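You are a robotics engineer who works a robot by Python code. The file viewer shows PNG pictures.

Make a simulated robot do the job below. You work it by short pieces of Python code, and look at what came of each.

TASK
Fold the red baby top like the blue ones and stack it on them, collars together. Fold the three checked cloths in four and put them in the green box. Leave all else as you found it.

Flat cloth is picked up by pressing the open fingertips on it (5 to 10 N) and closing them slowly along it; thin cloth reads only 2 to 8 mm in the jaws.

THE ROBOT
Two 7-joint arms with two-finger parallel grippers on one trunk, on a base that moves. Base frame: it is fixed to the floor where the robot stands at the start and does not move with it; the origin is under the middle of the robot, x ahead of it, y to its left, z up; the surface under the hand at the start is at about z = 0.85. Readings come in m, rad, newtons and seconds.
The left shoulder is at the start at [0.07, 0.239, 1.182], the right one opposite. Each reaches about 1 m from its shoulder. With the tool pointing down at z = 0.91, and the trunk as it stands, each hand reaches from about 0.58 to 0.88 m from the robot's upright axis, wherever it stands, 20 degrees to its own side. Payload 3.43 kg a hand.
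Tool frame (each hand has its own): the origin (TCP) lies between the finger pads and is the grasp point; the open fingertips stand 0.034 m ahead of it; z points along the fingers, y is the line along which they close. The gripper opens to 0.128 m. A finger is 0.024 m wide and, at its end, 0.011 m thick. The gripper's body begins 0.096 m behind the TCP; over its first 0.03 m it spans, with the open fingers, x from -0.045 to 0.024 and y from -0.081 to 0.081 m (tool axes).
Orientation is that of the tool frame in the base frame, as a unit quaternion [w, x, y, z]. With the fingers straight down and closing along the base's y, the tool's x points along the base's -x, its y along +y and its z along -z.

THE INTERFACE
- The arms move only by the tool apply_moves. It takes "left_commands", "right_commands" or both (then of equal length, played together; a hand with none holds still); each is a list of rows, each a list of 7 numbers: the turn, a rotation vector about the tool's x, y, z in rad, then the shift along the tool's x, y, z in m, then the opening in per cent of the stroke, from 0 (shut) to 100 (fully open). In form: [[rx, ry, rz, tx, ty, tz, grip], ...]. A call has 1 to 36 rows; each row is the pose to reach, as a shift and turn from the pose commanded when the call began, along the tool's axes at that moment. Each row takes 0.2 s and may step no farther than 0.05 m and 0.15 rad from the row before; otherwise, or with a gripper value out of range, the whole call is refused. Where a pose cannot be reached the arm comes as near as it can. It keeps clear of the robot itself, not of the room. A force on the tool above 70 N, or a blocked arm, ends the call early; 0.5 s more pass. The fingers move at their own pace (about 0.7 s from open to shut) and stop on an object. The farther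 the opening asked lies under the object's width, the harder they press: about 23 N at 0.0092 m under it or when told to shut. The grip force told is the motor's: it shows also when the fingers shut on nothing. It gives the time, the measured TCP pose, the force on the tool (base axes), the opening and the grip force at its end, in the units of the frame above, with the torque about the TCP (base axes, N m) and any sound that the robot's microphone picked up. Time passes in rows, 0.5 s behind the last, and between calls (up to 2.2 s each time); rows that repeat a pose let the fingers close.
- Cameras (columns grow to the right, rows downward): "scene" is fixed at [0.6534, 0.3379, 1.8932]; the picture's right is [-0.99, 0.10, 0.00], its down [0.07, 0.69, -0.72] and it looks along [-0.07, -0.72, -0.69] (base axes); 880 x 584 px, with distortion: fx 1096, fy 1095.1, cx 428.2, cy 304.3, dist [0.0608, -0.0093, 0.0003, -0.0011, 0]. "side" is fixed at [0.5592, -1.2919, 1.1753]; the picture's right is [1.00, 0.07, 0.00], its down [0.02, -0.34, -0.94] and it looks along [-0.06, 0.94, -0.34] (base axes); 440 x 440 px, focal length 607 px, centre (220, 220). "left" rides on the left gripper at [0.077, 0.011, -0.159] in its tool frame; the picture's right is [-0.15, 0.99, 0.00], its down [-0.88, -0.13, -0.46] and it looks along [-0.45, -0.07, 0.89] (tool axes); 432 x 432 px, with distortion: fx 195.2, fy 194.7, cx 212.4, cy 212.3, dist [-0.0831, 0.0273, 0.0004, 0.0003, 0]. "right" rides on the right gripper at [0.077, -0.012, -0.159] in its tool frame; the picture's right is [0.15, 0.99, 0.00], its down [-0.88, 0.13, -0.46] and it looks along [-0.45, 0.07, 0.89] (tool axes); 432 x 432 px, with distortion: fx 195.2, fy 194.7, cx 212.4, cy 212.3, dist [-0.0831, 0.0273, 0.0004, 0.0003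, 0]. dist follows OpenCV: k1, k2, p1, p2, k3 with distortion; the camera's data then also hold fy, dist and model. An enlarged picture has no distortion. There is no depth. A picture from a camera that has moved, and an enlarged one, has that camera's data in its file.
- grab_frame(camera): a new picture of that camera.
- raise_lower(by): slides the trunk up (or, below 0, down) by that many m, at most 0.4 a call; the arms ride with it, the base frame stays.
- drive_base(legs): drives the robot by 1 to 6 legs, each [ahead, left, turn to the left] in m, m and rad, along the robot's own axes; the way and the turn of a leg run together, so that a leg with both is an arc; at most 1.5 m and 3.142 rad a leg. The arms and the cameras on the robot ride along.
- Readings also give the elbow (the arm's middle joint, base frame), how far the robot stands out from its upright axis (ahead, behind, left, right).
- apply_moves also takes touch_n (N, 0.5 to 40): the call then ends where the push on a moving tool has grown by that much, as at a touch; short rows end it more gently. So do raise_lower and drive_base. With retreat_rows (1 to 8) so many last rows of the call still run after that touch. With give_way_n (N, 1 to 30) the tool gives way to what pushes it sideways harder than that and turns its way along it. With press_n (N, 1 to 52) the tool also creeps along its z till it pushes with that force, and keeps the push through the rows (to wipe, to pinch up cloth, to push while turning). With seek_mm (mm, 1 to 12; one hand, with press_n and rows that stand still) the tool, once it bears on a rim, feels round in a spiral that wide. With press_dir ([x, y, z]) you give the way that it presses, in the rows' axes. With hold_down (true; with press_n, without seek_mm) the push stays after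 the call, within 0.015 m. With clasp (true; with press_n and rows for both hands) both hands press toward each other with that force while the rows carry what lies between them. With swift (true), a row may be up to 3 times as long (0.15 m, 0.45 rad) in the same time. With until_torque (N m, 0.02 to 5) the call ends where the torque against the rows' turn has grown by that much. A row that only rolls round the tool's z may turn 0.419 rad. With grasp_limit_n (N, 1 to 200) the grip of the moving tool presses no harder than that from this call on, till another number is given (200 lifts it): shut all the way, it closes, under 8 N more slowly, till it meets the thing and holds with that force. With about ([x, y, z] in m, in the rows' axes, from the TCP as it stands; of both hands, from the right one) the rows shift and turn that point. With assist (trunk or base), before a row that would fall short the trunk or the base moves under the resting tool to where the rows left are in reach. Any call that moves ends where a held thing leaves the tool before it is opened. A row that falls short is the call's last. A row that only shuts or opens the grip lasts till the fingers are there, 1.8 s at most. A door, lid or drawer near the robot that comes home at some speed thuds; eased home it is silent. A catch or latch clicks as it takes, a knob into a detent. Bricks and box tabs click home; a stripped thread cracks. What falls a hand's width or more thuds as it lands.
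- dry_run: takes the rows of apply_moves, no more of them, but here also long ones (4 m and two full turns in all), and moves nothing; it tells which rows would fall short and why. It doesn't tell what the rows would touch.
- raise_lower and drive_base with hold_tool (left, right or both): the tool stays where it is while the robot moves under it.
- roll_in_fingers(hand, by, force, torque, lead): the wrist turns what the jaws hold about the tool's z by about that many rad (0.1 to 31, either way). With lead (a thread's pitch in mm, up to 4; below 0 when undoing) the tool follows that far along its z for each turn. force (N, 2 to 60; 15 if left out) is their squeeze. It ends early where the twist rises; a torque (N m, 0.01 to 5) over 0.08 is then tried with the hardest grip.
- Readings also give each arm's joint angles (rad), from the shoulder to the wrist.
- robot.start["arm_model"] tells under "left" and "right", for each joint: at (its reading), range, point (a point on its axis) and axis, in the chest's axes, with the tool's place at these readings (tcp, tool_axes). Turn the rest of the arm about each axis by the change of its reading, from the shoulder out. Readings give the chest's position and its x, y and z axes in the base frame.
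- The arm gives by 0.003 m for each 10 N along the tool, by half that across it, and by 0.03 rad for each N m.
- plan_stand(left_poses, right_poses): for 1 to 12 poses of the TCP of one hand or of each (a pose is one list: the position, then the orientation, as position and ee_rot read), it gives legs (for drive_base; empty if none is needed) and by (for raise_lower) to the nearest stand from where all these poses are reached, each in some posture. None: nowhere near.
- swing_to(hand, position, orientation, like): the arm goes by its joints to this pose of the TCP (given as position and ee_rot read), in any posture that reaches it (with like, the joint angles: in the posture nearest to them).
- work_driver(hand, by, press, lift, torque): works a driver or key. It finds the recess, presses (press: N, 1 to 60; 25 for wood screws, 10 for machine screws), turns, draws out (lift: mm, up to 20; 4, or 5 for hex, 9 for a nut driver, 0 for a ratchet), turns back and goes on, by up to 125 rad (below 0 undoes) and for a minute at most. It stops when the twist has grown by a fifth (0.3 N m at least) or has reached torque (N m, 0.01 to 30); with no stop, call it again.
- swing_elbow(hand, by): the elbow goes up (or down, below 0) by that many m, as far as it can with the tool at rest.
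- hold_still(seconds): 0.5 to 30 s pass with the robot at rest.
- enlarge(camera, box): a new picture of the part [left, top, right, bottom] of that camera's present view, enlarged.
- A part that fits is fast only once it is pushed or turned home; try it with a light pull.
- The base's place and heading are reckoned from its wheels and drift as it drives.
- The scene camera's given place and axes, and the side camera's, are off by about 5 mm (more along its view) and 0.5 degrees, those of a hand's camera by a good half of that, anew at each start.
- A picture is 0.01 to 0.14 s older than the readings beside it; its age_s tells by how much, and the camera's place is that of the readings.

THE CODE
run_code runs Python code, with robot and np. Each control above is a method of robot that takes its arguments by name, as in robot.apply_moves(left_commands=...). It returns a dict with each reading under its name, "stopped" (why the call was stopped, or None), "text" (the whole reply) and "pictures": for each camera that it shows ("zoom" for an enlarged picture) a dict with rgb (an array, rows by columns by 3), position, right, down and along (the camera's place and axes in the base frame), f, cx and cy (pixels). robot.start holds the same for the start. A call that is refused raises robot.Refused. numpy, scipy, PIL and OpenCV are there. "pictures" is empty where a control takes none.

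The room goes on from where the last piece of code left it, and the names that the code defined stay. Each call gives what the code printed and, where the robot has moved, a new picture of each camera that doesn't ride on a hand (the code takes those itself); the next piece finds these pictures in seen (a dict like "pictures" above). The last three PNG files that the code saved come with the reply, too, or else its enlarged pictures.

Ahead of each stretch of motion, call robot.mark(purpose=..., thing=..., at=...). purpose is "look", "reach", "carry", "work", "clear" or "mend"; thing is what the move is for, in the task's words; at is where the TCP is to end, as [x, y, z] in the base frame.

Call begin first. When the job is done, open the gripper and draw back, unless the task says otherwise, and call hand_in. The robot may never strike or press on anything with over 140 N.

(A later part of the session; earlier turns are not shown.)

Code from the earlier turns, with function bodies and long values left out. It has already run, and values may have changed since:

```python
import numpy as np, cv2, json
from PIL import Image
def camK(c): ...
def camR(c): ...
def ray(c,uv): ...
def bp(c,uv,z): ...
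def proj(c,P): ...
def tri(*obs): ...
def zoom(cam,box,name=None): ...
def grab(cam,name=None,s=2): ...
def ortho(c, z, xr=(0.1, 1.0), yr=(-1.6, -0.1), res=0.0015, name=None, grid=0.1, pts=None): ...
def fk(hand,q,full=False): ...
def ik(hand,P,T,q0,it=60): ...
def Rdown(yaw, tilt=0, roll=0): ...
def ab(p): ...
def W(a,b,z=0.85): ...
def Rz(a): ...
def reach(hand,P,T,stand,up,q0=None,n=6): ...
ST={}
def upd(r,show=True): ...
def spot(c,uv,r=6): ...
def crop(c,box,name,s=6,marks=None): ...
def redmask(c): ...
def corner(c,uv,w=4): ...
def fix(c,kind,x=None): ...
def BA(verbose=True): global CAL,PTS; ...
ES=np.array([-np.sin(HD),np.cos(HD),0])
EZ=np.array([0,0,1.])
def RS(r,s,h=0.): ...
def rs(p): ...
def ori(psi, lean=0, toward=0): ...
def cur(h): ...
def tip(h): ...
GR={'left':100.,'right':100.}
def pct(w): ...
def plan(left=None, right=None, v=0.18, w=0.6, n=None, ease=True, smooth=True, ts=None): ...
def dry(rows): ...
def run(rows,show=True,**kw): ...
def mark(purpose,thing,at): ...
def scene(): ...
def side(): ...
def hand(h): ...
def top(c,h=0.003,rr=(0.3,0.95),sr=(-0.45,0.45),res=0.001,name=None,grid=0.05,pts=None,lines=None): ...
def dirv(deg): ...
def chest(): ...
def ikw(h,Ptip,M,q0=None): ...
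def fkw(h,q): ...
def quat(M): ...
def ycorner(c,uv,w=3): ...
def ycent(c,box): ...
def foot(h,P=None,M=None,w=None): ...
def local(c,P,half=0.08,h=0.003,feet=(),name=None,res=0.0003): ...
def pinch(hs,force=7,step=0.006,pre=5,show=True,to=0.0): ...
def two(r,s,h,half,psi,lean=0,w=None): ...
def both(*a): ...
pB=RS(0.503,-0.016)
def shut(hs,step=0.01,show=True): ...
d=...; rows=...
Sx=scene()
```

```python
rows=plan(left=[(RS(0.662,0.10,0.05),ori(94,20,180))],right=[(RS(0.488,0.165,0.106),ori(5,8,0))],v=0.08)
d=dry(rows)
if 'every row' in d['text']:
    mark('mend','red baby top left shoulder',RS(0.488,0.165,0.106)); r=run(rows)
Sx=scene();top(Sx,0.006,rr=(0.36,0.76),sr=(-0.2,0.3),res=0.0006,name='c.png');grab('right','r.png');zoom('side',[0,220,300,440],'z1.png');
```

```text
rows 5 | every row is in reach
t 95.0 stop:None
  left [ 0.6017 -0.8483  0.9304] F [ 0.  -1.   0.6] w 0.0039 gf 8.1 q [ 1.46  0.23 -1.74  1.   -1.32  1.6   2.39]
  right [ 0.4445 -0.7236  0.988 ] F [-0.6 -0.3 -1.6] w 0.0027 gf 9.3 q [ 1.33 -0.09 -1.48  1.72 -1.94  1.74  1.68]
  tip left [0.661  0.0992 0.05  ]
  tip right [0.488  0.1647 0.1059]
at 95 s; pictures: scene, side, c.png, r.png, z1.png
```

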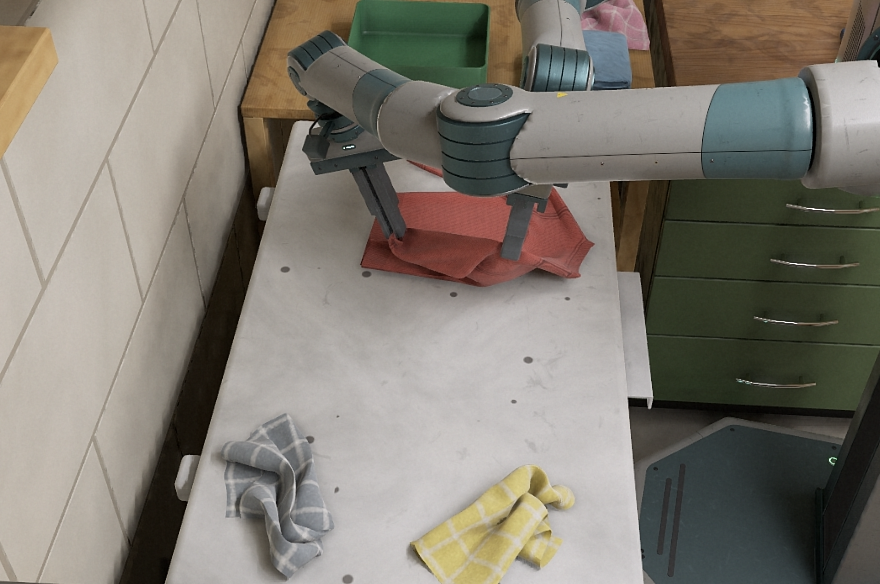

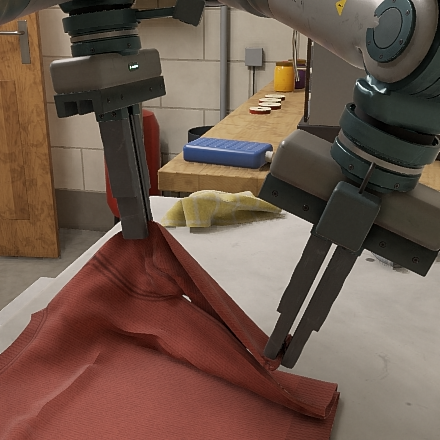

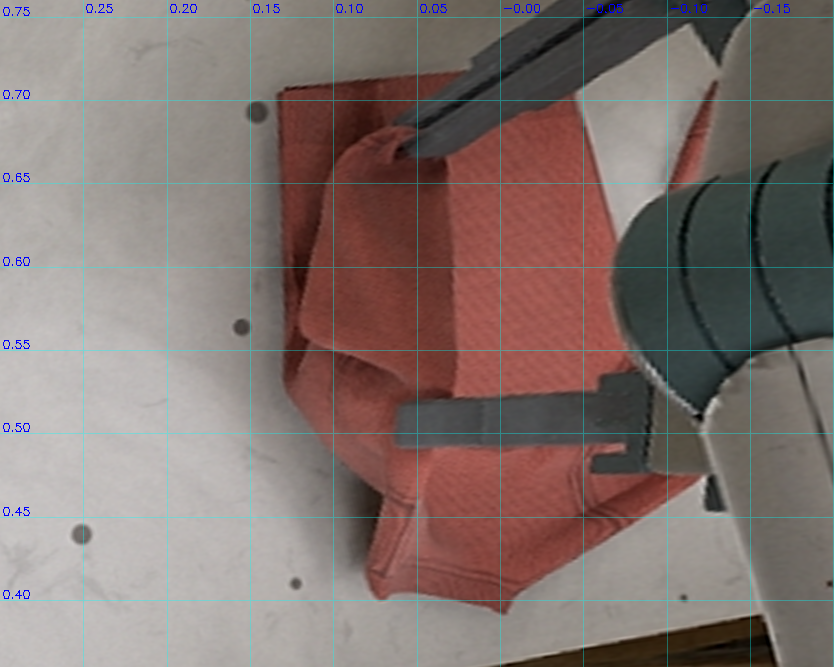

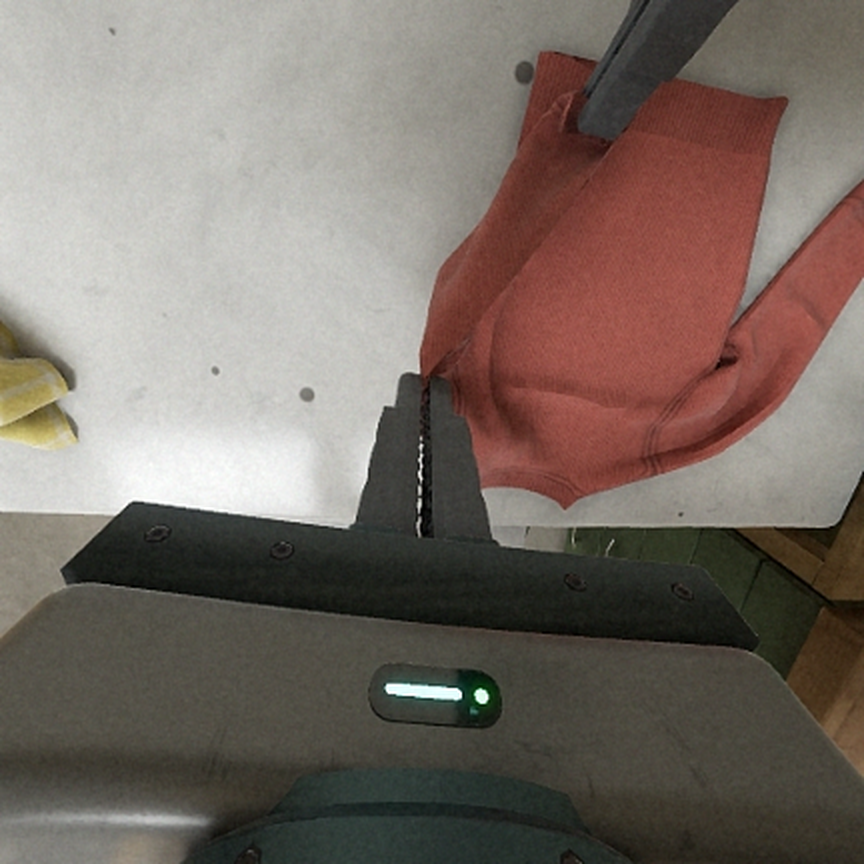

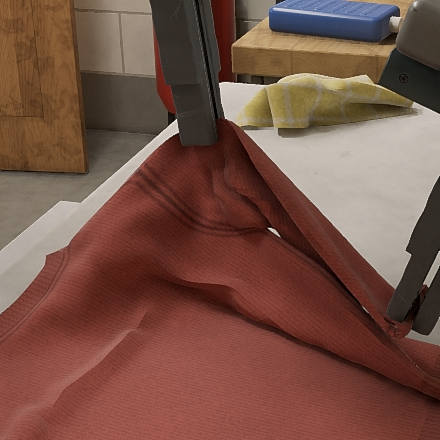

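```python
rows=plan(left=[(RS(0.672,0.11,0.05),ori(94,20,180)),(RS(0.678,0.09,0.042),ori(92,20,180)),(RS(0.682,0.066,0.026),ori(90,22,180))],
          right=[(RS(0.485,0.155,0.084),ori(0,8,20)),(RS(0.487,0.105,0.066),ori(-8,14,55)),(RS(0.49,0.055,0.032),ori(-16,24,72))],v=0.08)
d=dry(rows)
if 'every row' in d['text']:
    mark('work','red baby top left side',RS(0.49,0.055,0.032)); r=run(rows)
Sx=scene();top(Sx,0.006,rr=(0.36,0.76),sr=(-0.2,0.3),res=0.0006,name='c.png');grab('left','l.png');zoom('scene',[340,160,610,300],'z1.png');
```

```text
rows 11 | every row is in reach
t 98.5 stop:None
  left [ 0.6133 -0.8875  0.9062] F [-0.3 -1.1  0.3] w 0.0035 gf 8.3 q [ 1.4   0.04 -1.74  0.63 -1.32  1.66  2.16]
  right [ 0.4058 -0.8403  0.9126] F [ 0.2 -0.1 -0.6] w 0.0027 gf 9.9 q [ 1.04  0.41 -1.38  2.07 -2.15  1.37  1.85]
  tip left [0.6838 0.0661 0.0262]
  tip right [0.4893 0.0549 0.033 ]
at 99 s; pictures: scene, side, c.png, l.png, z1.png
```

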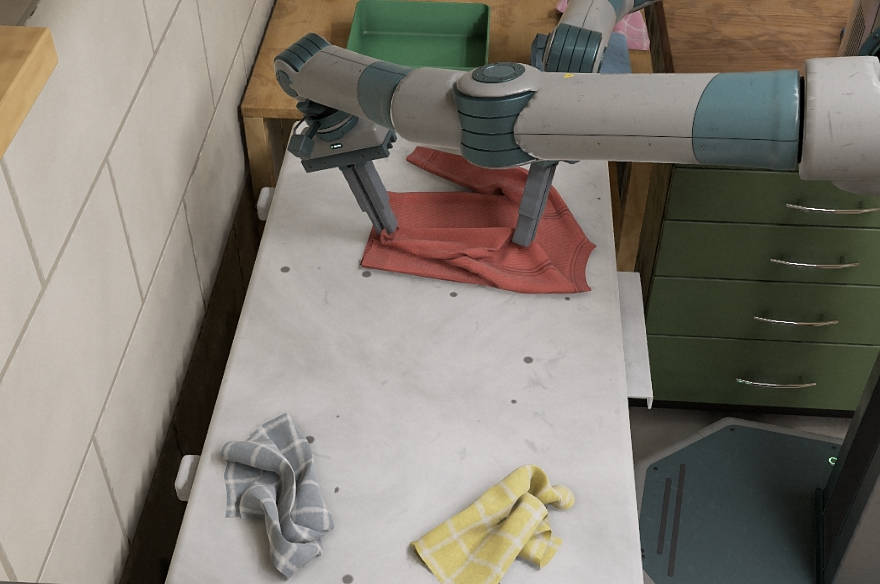

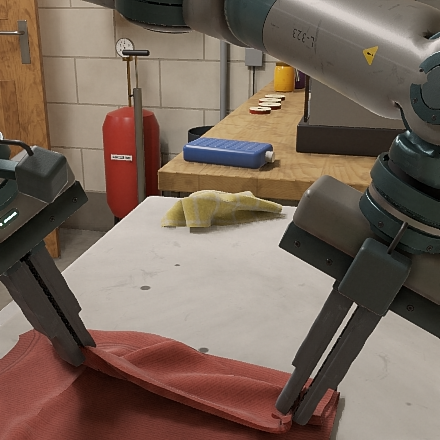

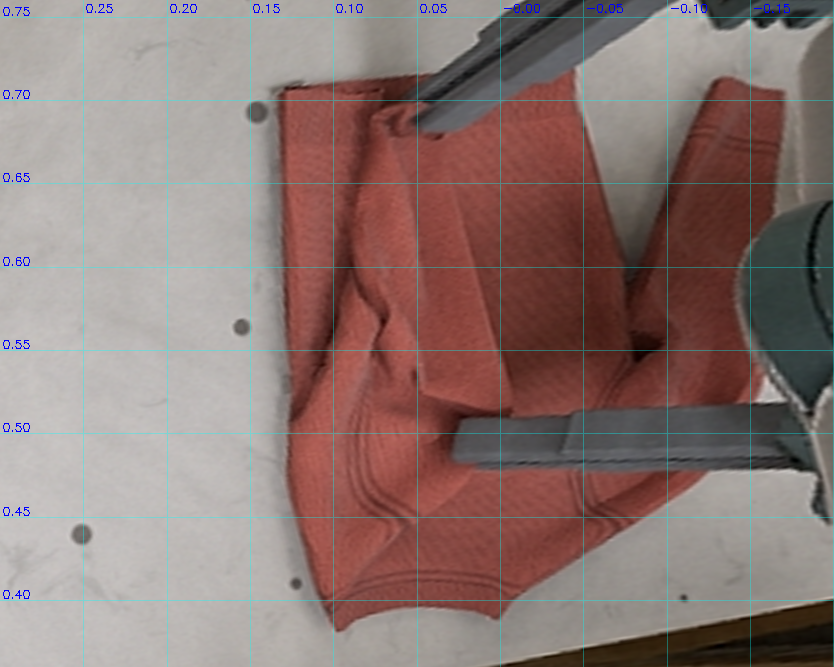

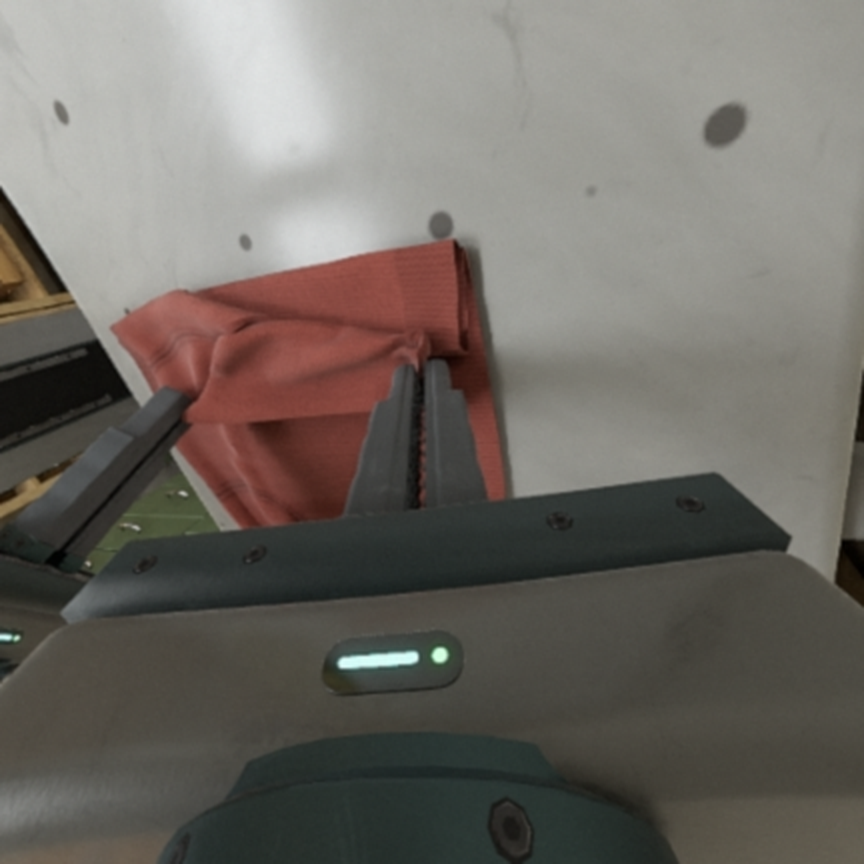

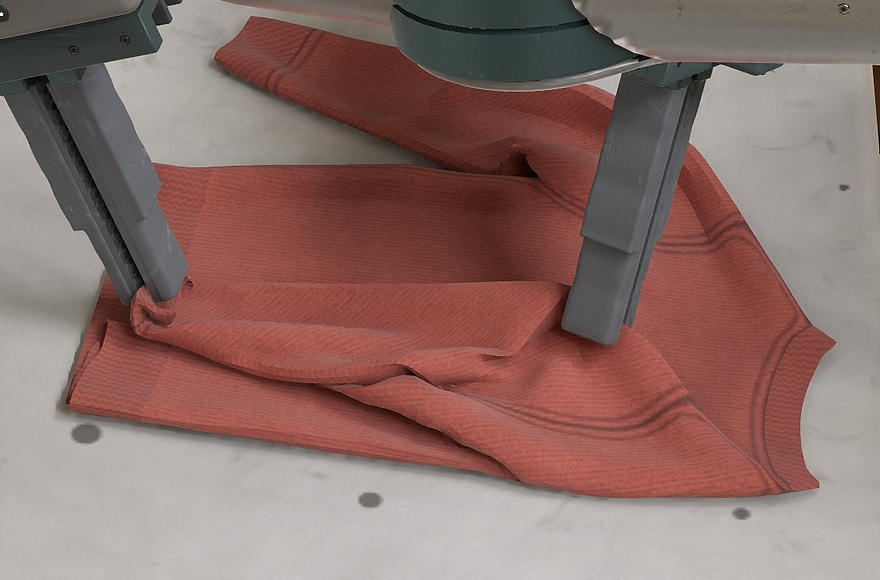

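```python
mark('clear','red baby top left side',RS(0.70,0.066,0.07))
rows=plan(left=[(RS(0.684,0.066,0.023),ori(90,18,180),0.0),(RS(0.686,0.066,0.026),ori(90,10,180),0.028),(RS(0.70,0.066,0.07),ori(85,0),0.03)],
          right=[(RS(0.49,0.052,0.026),ori(-16,26,72),0.0),(RS(0.49,0.05,0.03),ori(-16,26,72),0.022),(RS(0.484,0.025,0.08),ori(-16,18,72),0.03)],ts=[0.3,0.5,0.6],ease=False)
d=dry(rows)
if 'every row' in d['text']:
    r=run(rows,show=False)
    rows=plan(left=[(RS(0.63,0.10,0.09),ori(45)),(RS(0.52,0.02,0.09),ori(0),0.036),(RS(0.485,-0.105,0.07),ori(-28),0.036)],
              right=[(RS(0.52,-0.14,0.10),ori(-14)),(RS(0.64,-0.19,0.09),ori(-10)),(RS(0.675,-0.15,0.06),ori(-8),0.028)],v=0.16)
    d=dry(rows)
    if 'every row' in d['text']:
        mark('reach','red baby top right sleeve',RS(0.485,-0.105,0.07)); r=run(rows)
Lx=hand('left');Rx=hand('right')
top(Lx,0.006,rr=(0.36,0.76),sr=(-0.25,0.25),res=0.0006,name='a.png');top(Rx,0.006,rr=(0.36,0.76),sr=(-0.25,0.25),res=0.0006,name='b.png');grab('left','l.png');
```

```text
rows 7 | every row is in reach
rows 18 | every row is in reach
t 106.3 stop:None
  left [ 0.3567 -0.9786  0.9527] F [-0.7  0.   0.4] w 0.0367 gf 0.0 q [ 1.57  0.04 -1.81  1.76 -1.62  1.34  1.24]
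  right [ 0.5217 -1.085   0.941 ] F [-0.1  0.4 -0.1] w 0.0277 gf 0.0 q [ 1.29  0.48 -1.38  1.46 -1.82  1.6   1.1 ]
  tip left [ 0.4846 -0.1049  0.0702]
  tip right [ 0.6756 -0.1504  0.0585]
at 106 s; pictures: scene, side, a.png, b.png, l.png
```

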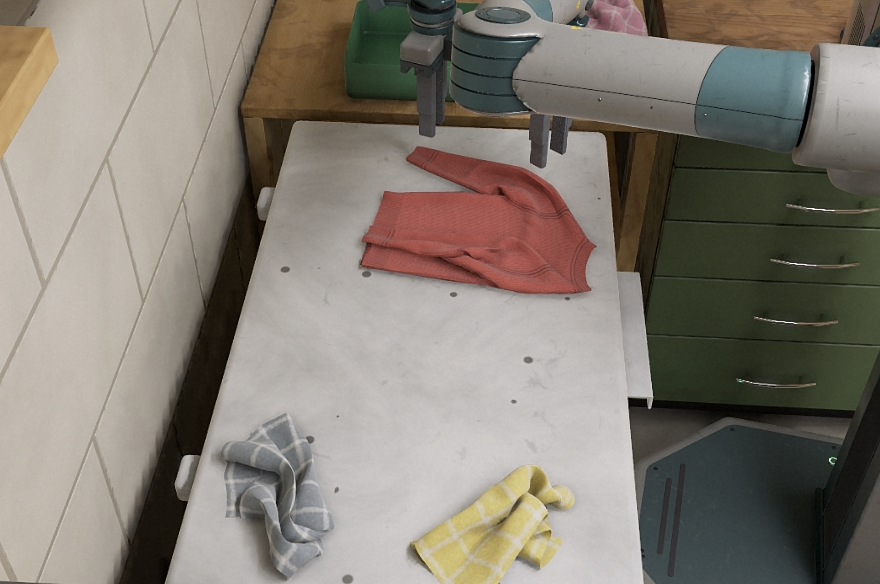

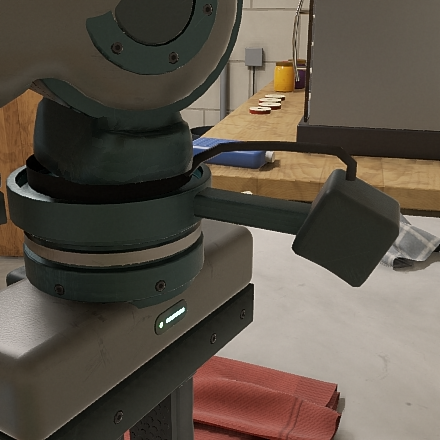

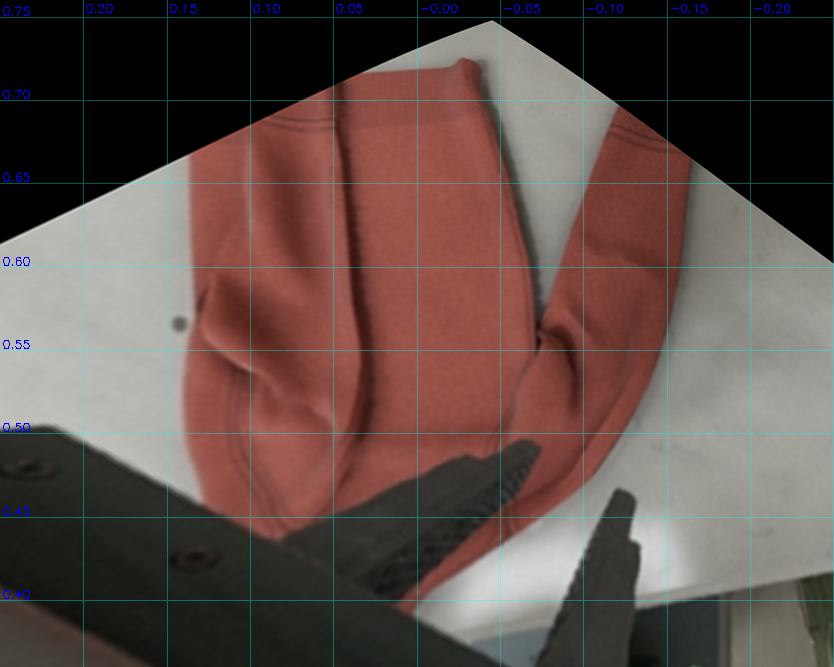

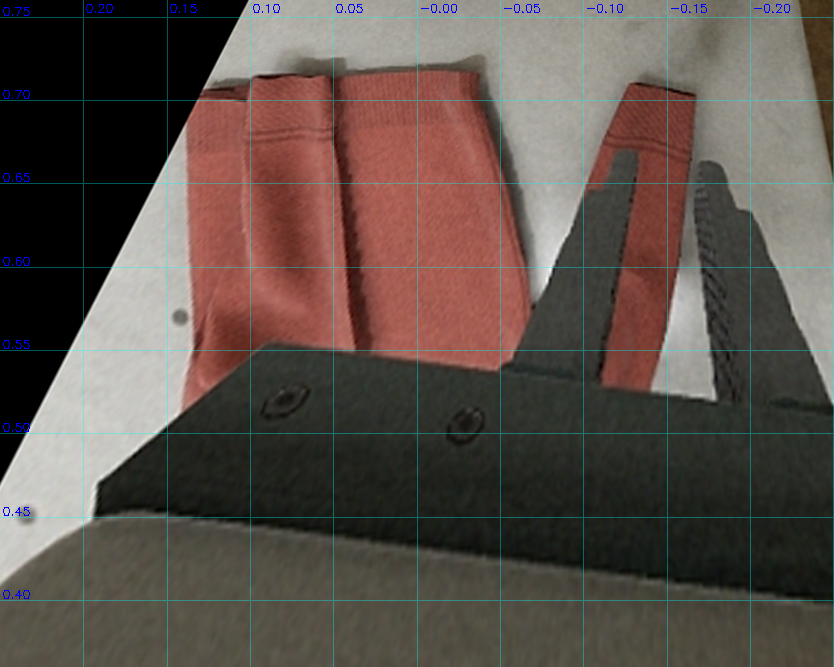

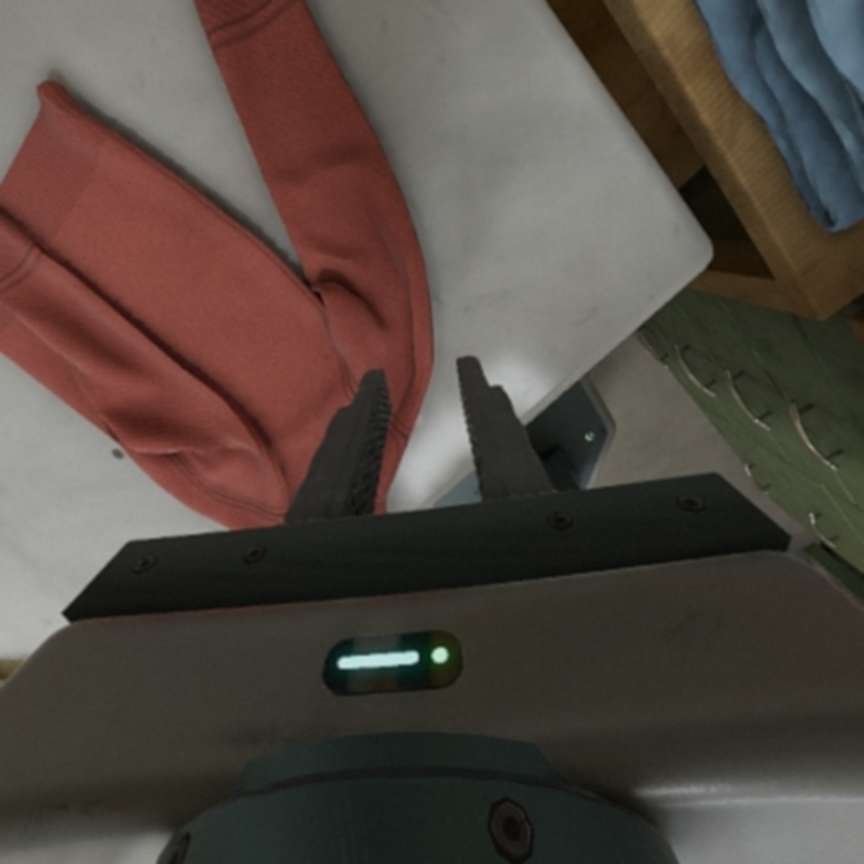

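```python
pL=RS(0.491,-0.106);pR=RS(0.682,-0.144)
rows=plan(left=[(pL+0.04*EZ,ori(-32),0.036),(pL+0.009*EZ,)],right=[(pR+0.035*EZ,ori(-6),0.028),(pR+0.008*EZ,)],v=0.1)
d=dry(rows)
if 'every row' in d['text']:
    mark('reach','red baby top right sleeve',pL); r=run(rows)
Lx=hand('left');Rx=hand('right')
Image.fromarray(np.hstack([local(Lx,pL,feet=foot('left'),h=0.008),local(Rx,pR,feet=foot('right'),h=0.005)])).save('a.png')
zoom('left',[150,120,280,250],'z2.png');
```

```text
rows 5 | every row is in reach
t 107.8 stop:None
  left [ 0.3626 -0.982   0.8914] F [-0.6 -0.7  0.4] w 0.0367 gf 0.0 q [ 1.48  0.02 -1.88  1.7  -1.72  1.28  1.15]
  right [ 0.5299 -1.0803  0.8907] F [0.  0.2 0.8] w 0.0277 gf 0.0 q [ 1.24  0.44 -1.41  1.38 -1.87  1.53  1.04]
  tip left [ 0.4916 -0.1061  0.0089]
  tip right [ 0.6817 -0.1435  0.0082]
at 108 s; pictures: scene, side, tmp.png, a.png, z2.png
```

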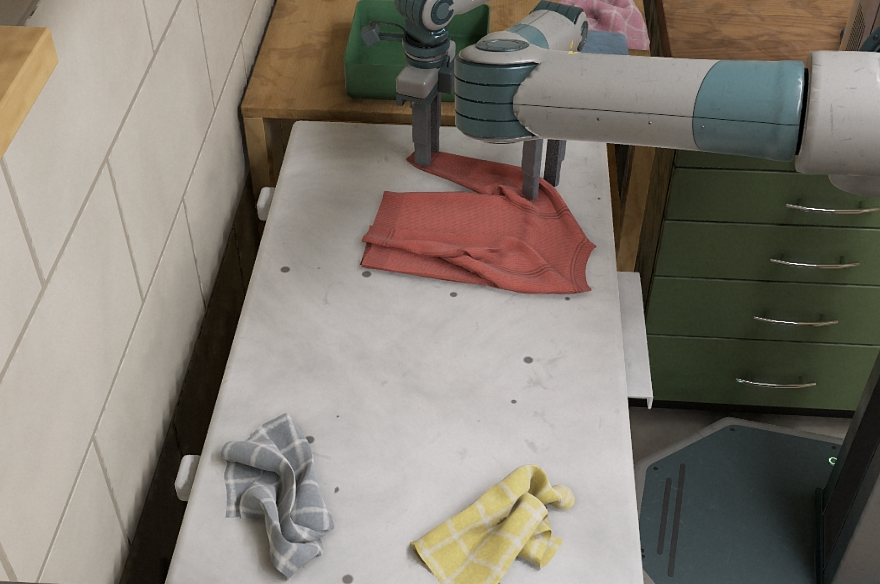

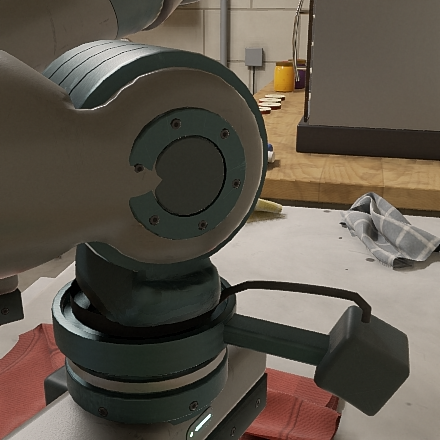

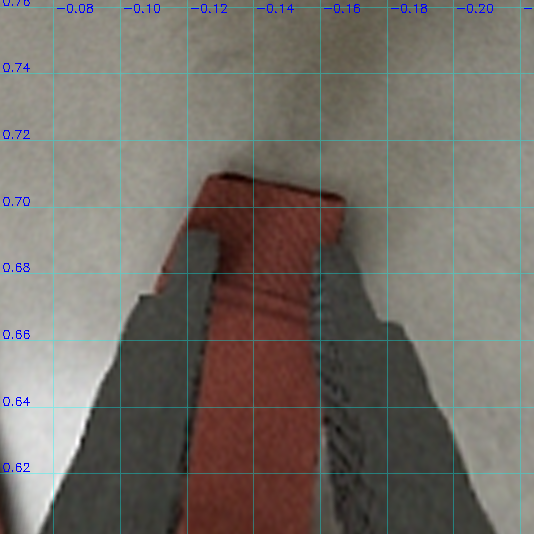

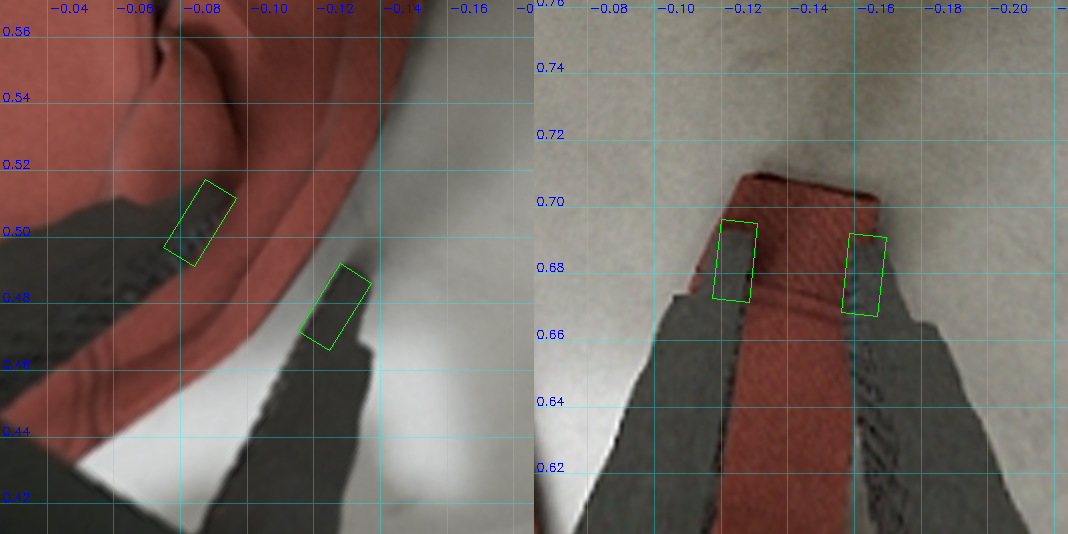

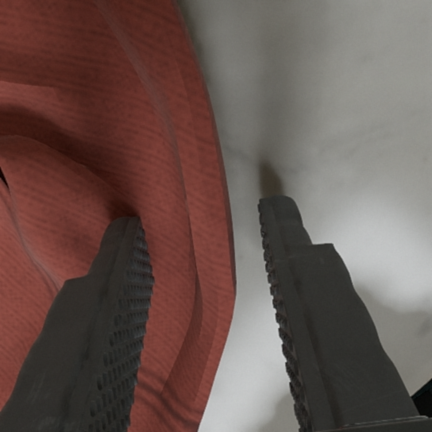

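```python
def pinch2(sh,force=6,step=0.008,pre=4,show=True):
    # sh: hand -> world shift made in the first row
    w0=max(GR[h] for h in sh)*0.00128;n=int(max(2,np.floor(w0/step)));rows={}
    for h,d in sh.items():
        t=(np.array(d,float)@cur(h)[1]).tolist()
        rows[h+'_commands']=[[0,0,0]+t+[GR[h]]]*pre+[[0,0,0]+t+[float(g)] for g in np.linspace(GR[h],0,n+1)[1:]]+[[0,0,0]+t+[0]]
    return run(rows,show,press_n=force)
mark('work','red baby top right sleeve',pL)
r=pinch2({'left':np.zeros(3),'right':-0.009*ES})
zoom('left',[150,130,280,260],'z1.png');zoom('right',[165,140,255,230],'z2.png');zoom('scene',[390,130,470,185],'z3.png');
```

```text
t 110.5 stop:None
  left [ 0.3633 -0.9813  0.8863] F [ 0.7 -0.4  6.2] w 0.0031 gf 22.9 q [ 1.47  0.02 -1.88  1.68 -1.72  1.28  1.14]
  right [ 0.5272 -1.0889  0.8861] F [-0.2  1.3  5.8] w 0.0035 gf 17.8 q [ 1.23  0.45 -1.41  1.38 -1.87  1.52  1.02]
  tip left [ 0.492  -0.1052  0.0038]
  tip right [ 0.6822 -0.1522  0.0036]
at 111 s; pictures: scene, side, z1.png, z2.png, z3.png
```

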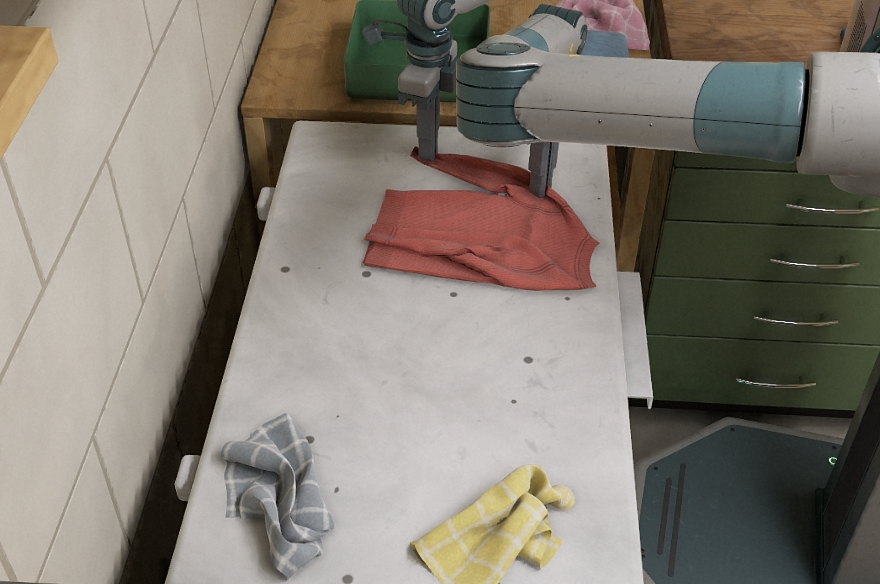

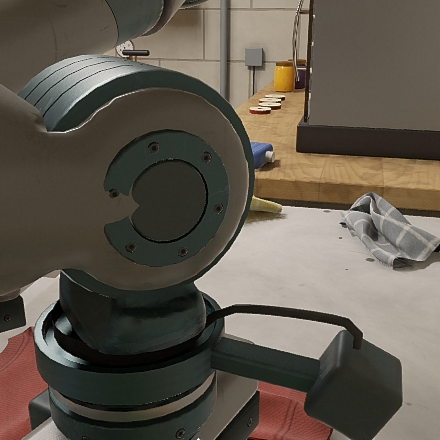

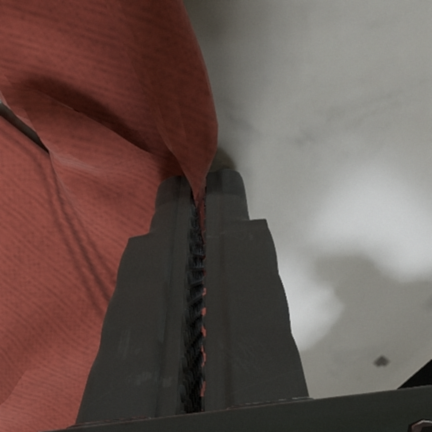

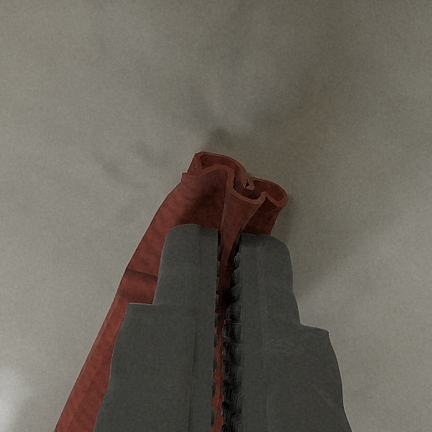

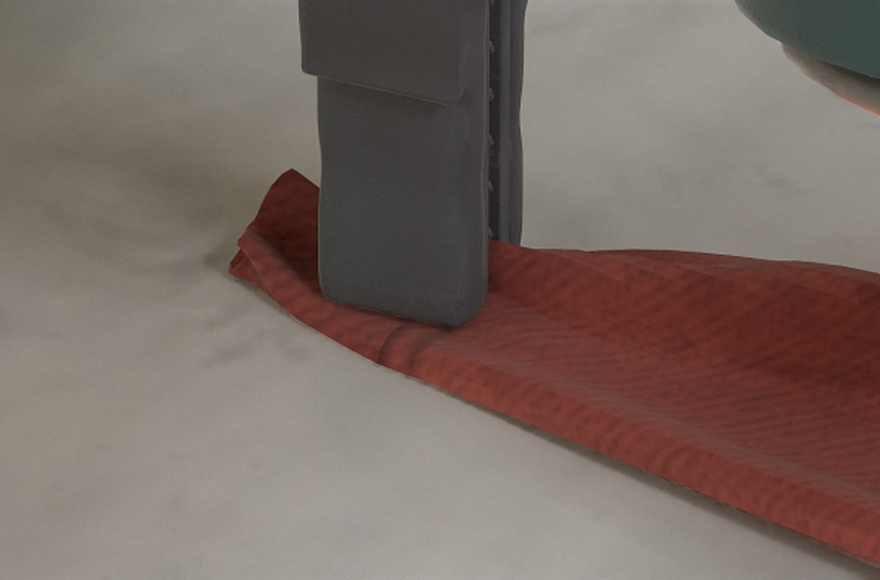

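```python
for ln in (24,16,8,0):
    rows=plan(left=[(RS(0.491,-0.092,0.048),ori(-24,4,-90)),(RS(0.491,-0.03,0.082),ori(-4,12,-90)),(RS(0.492,0.046,0.042),ori(14,24,-80))],
          right=[(RS(0.683,-0.125,0.05),ori(-5,ln*0.2,-90)),(RS(0.686,-0.035,0.08),ori(0,ln*0.5,-90)),(RS(0.688,0.056,0.03),ori(4,ln,-90))],v=0.1)
    d=dry(rows)
    if 'every row' in d['text']: break
if 'every row' in d['text']:
    mark('work','red baby top right sleeve',RS(0.492,0.046,0.042)); r=run(rows)
Lx=hand('left');Rx=hand('right')
top(Rx,0.006,rr=(0.36,0.76),sr=(-0.25,0.25),res=0.0006,name='b.png');grab('left','l.png');grab('right','r.png');
```

```text
rows 15 | every row is in reach
t 115.1 stop:None
  left [ 0.4159 -0.8256  0.9186] F [-0.9 -0.2  1.6] w 0.0027 gf 23.0 q [ 1.35  0.67 -1.73  2.13 -1.93  1.    1.75]
  right [ 0.6064 -0.8815  0.9061] F [0.  0.4 0.3] w 0.0035 gf 16.8 q [ 1.34 -0.31 -1.63  0.59 -1.96  1.73  0.85]
  tip left [0.4921 0.0453 0.0391]
  tip right [0.6881 0.0556 0.0266]
at 116 s; pictures: scene, side, b.png, l.png, r.png
```

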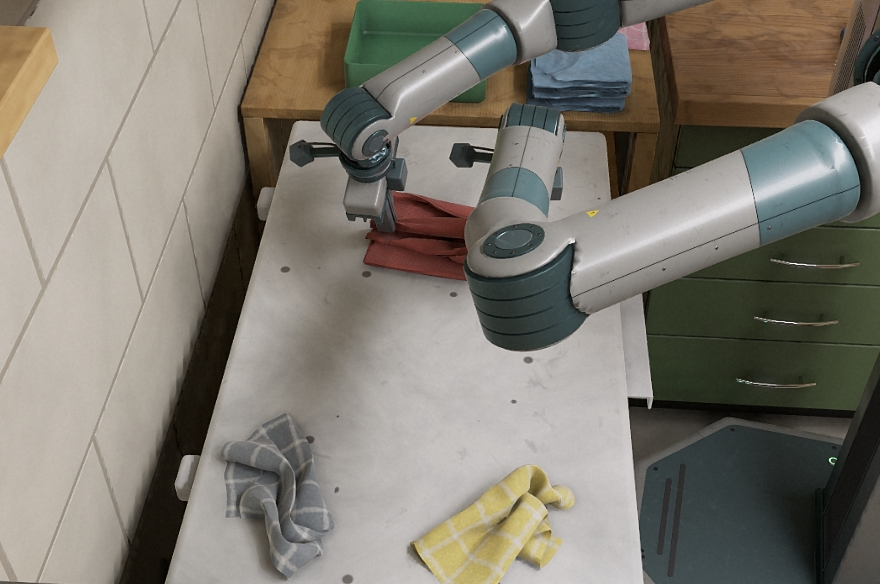

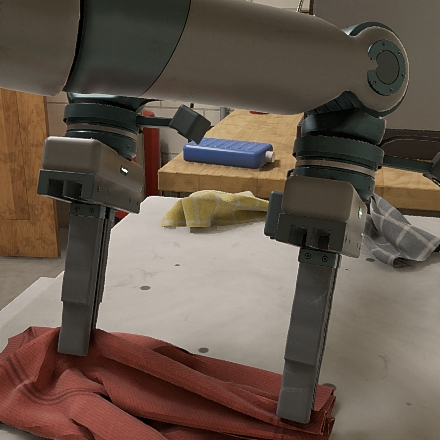

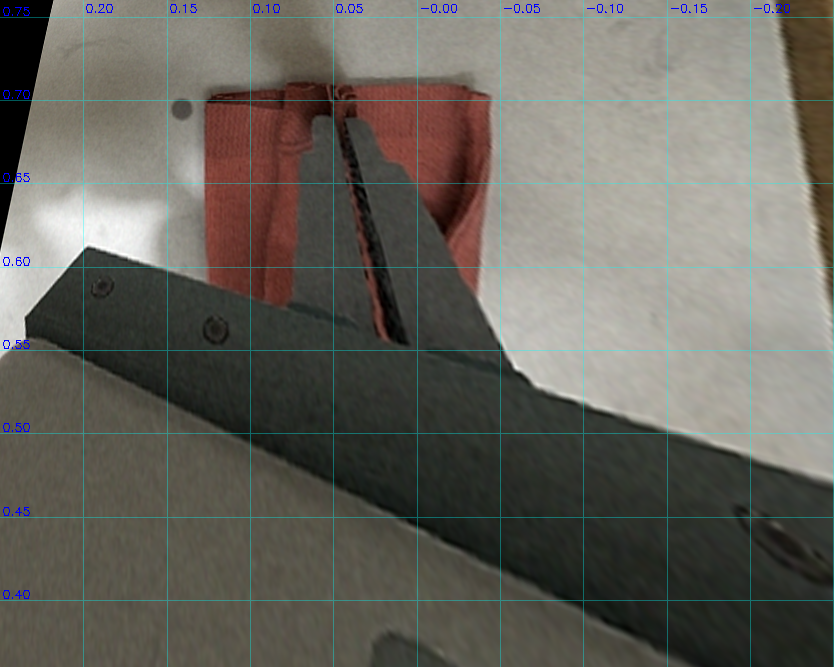

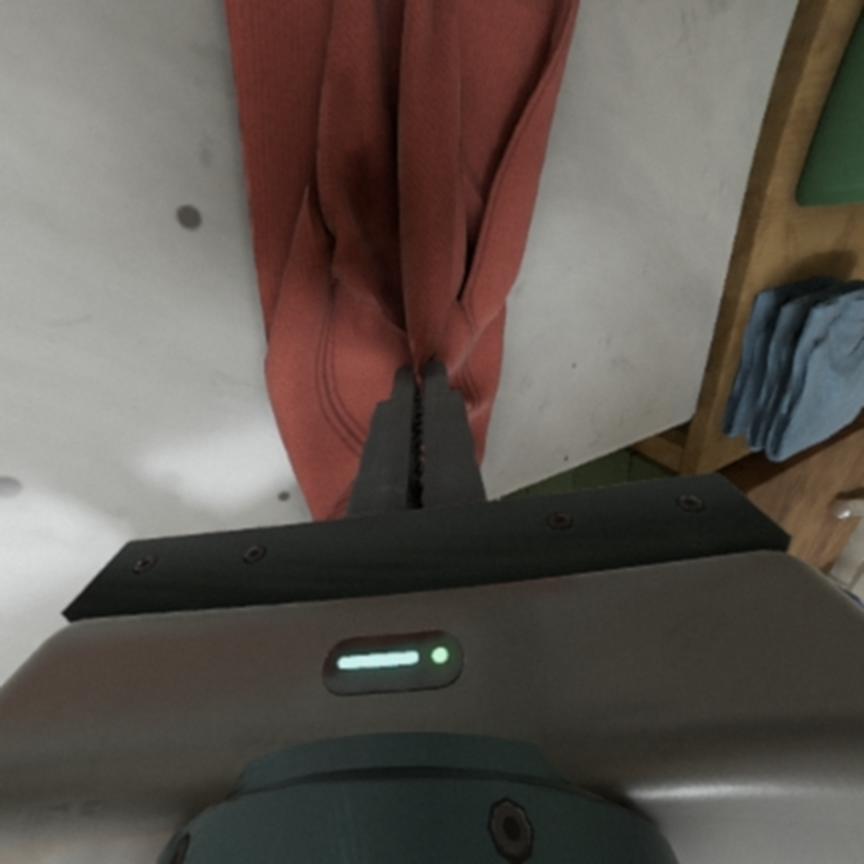

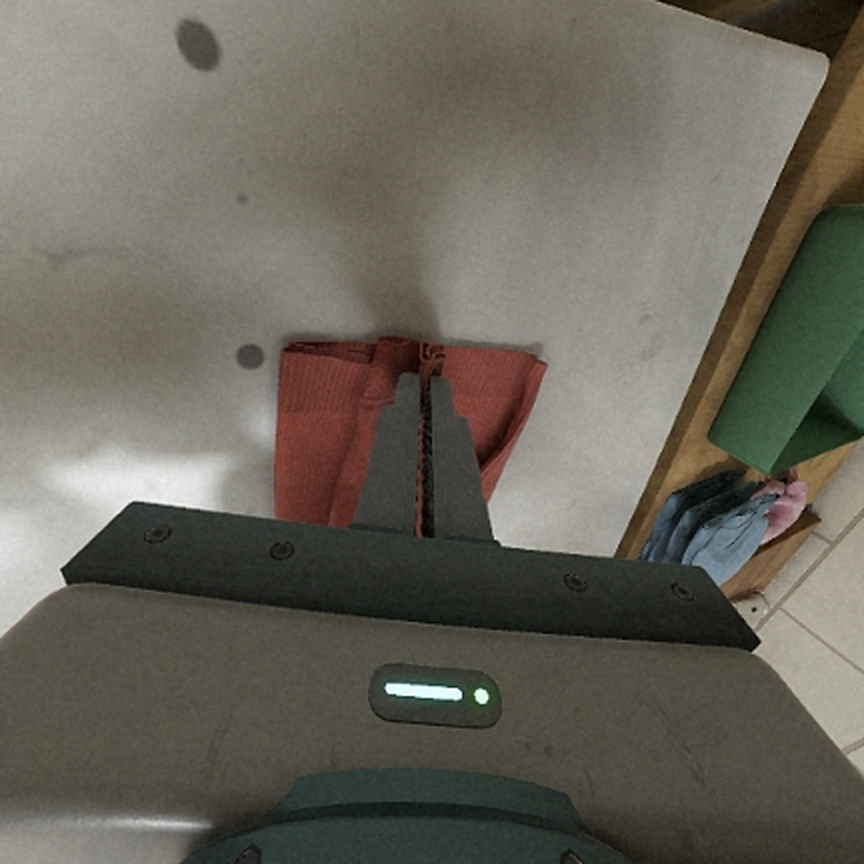

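```python
top(Lx,0.008,rr=(0.36,0.76),sr=(-0.25,0.25),res=0.0006,name='a.png');zoom('side',[0,300,350,440],'z1.png');zoom('scene',[350,175,480,290],'z2.png');
```

```text
at 119 s; pictures: a.png, z1.png, z2.png
```

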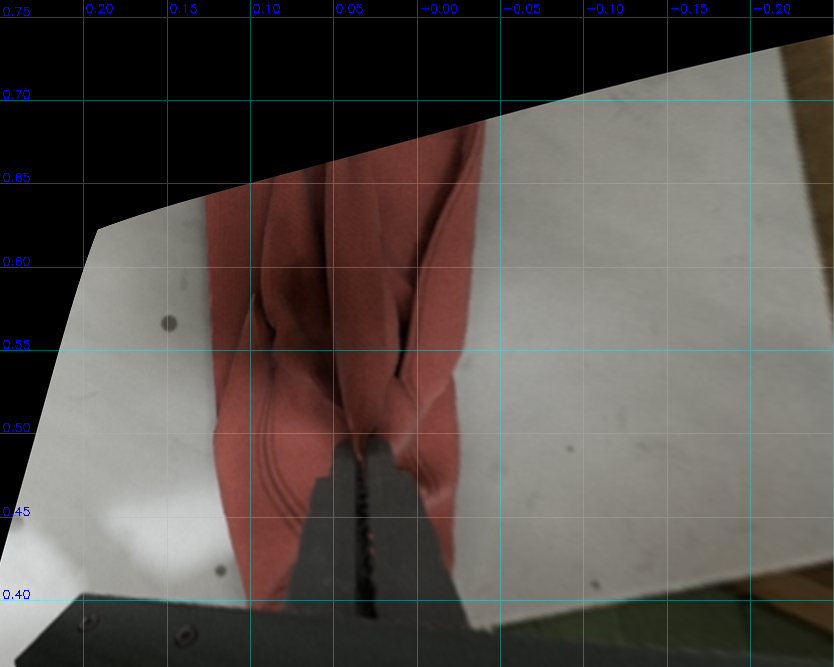

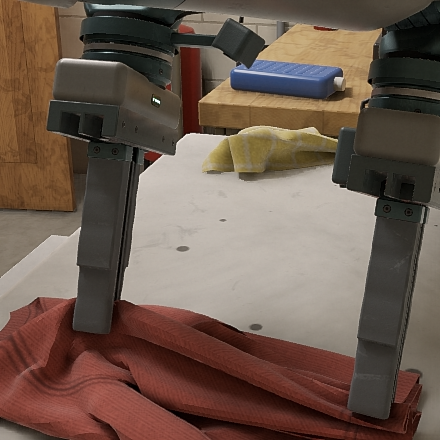

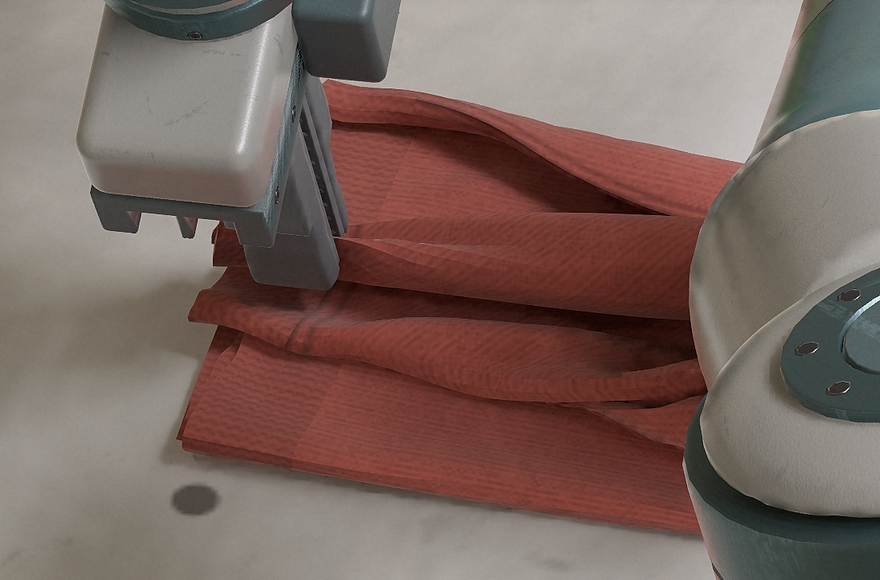

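```python
mark('clear','red baby top right sleeve',RS(0.485,0.06,0.09))
rows=plan(left=[(RS(0.492,0.034,0.031),ori(14,26,-80),0.0),(RS(0.492,0.036,0.035),ori(14,26,-80),0.022),(RS(0.485,0.06,0.09),ori(14,16,-80),0.03),(RS(0.44,0.10,0.11),ori(14,0),0.034),(RS(0.43,0.11,0.11),ori(14,0),0.034)],
          right=[(RS(0.688,0.054,0.025),ori(4,24,-90),0.0),(RS(0.688,0.055,0.029),ori(4,22,-90),0.024),(RS(0.688,0.06,0.07),ori(2,12,-90),0.03),(RS(0.684,-0.02,0.075),ori(-4,0),0.034),(RS(0.682,-0.038,0.055),ori(-6,0),0.034)],ts=[0.3,0.5,0.5,0.6,0.4],ease=False)
d=dry(rows)
if 'every row' in d['text']: r=run(rows)
Lx=hand('left');Rx=hand('right');Sx=scene()
top(Lx,0.008,rr=(0.36,0.76),sr=(-0.25,0.25),res=0.0006,name='a.png');top(Rx,0.008,rr=(0.36,0.76),sr=(-0.25,0.25),res=0.0006,name='b.png');zoom('scene',[350,160,480,290],'z2.png');
```

```text
rows 12 | every row is in reach
t 122.8 stop:None
  left [ 0.376  -0.7578  0.9921] F [-0.2 -0.9 -0.4] w 0.0351 gf 0.1 q [ 1.61  0.57 -1.78  2.3  -1.67  1.41  1.98]
  right [ 0.565  -0.9805  0.9379] F [-0.8  0.7 -0.4] w 0.0331 gf 0.2 q [ 1.31  0.24 -1.41  1.31 -1.84  1.6   1.14]
  tip left [0.4297 0.1098 0.1096]
  tip right [ 0.6819 -0.0378  0.0554]
at 123 s; pictures: scene, side, a.png, b.png, z2.png
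```

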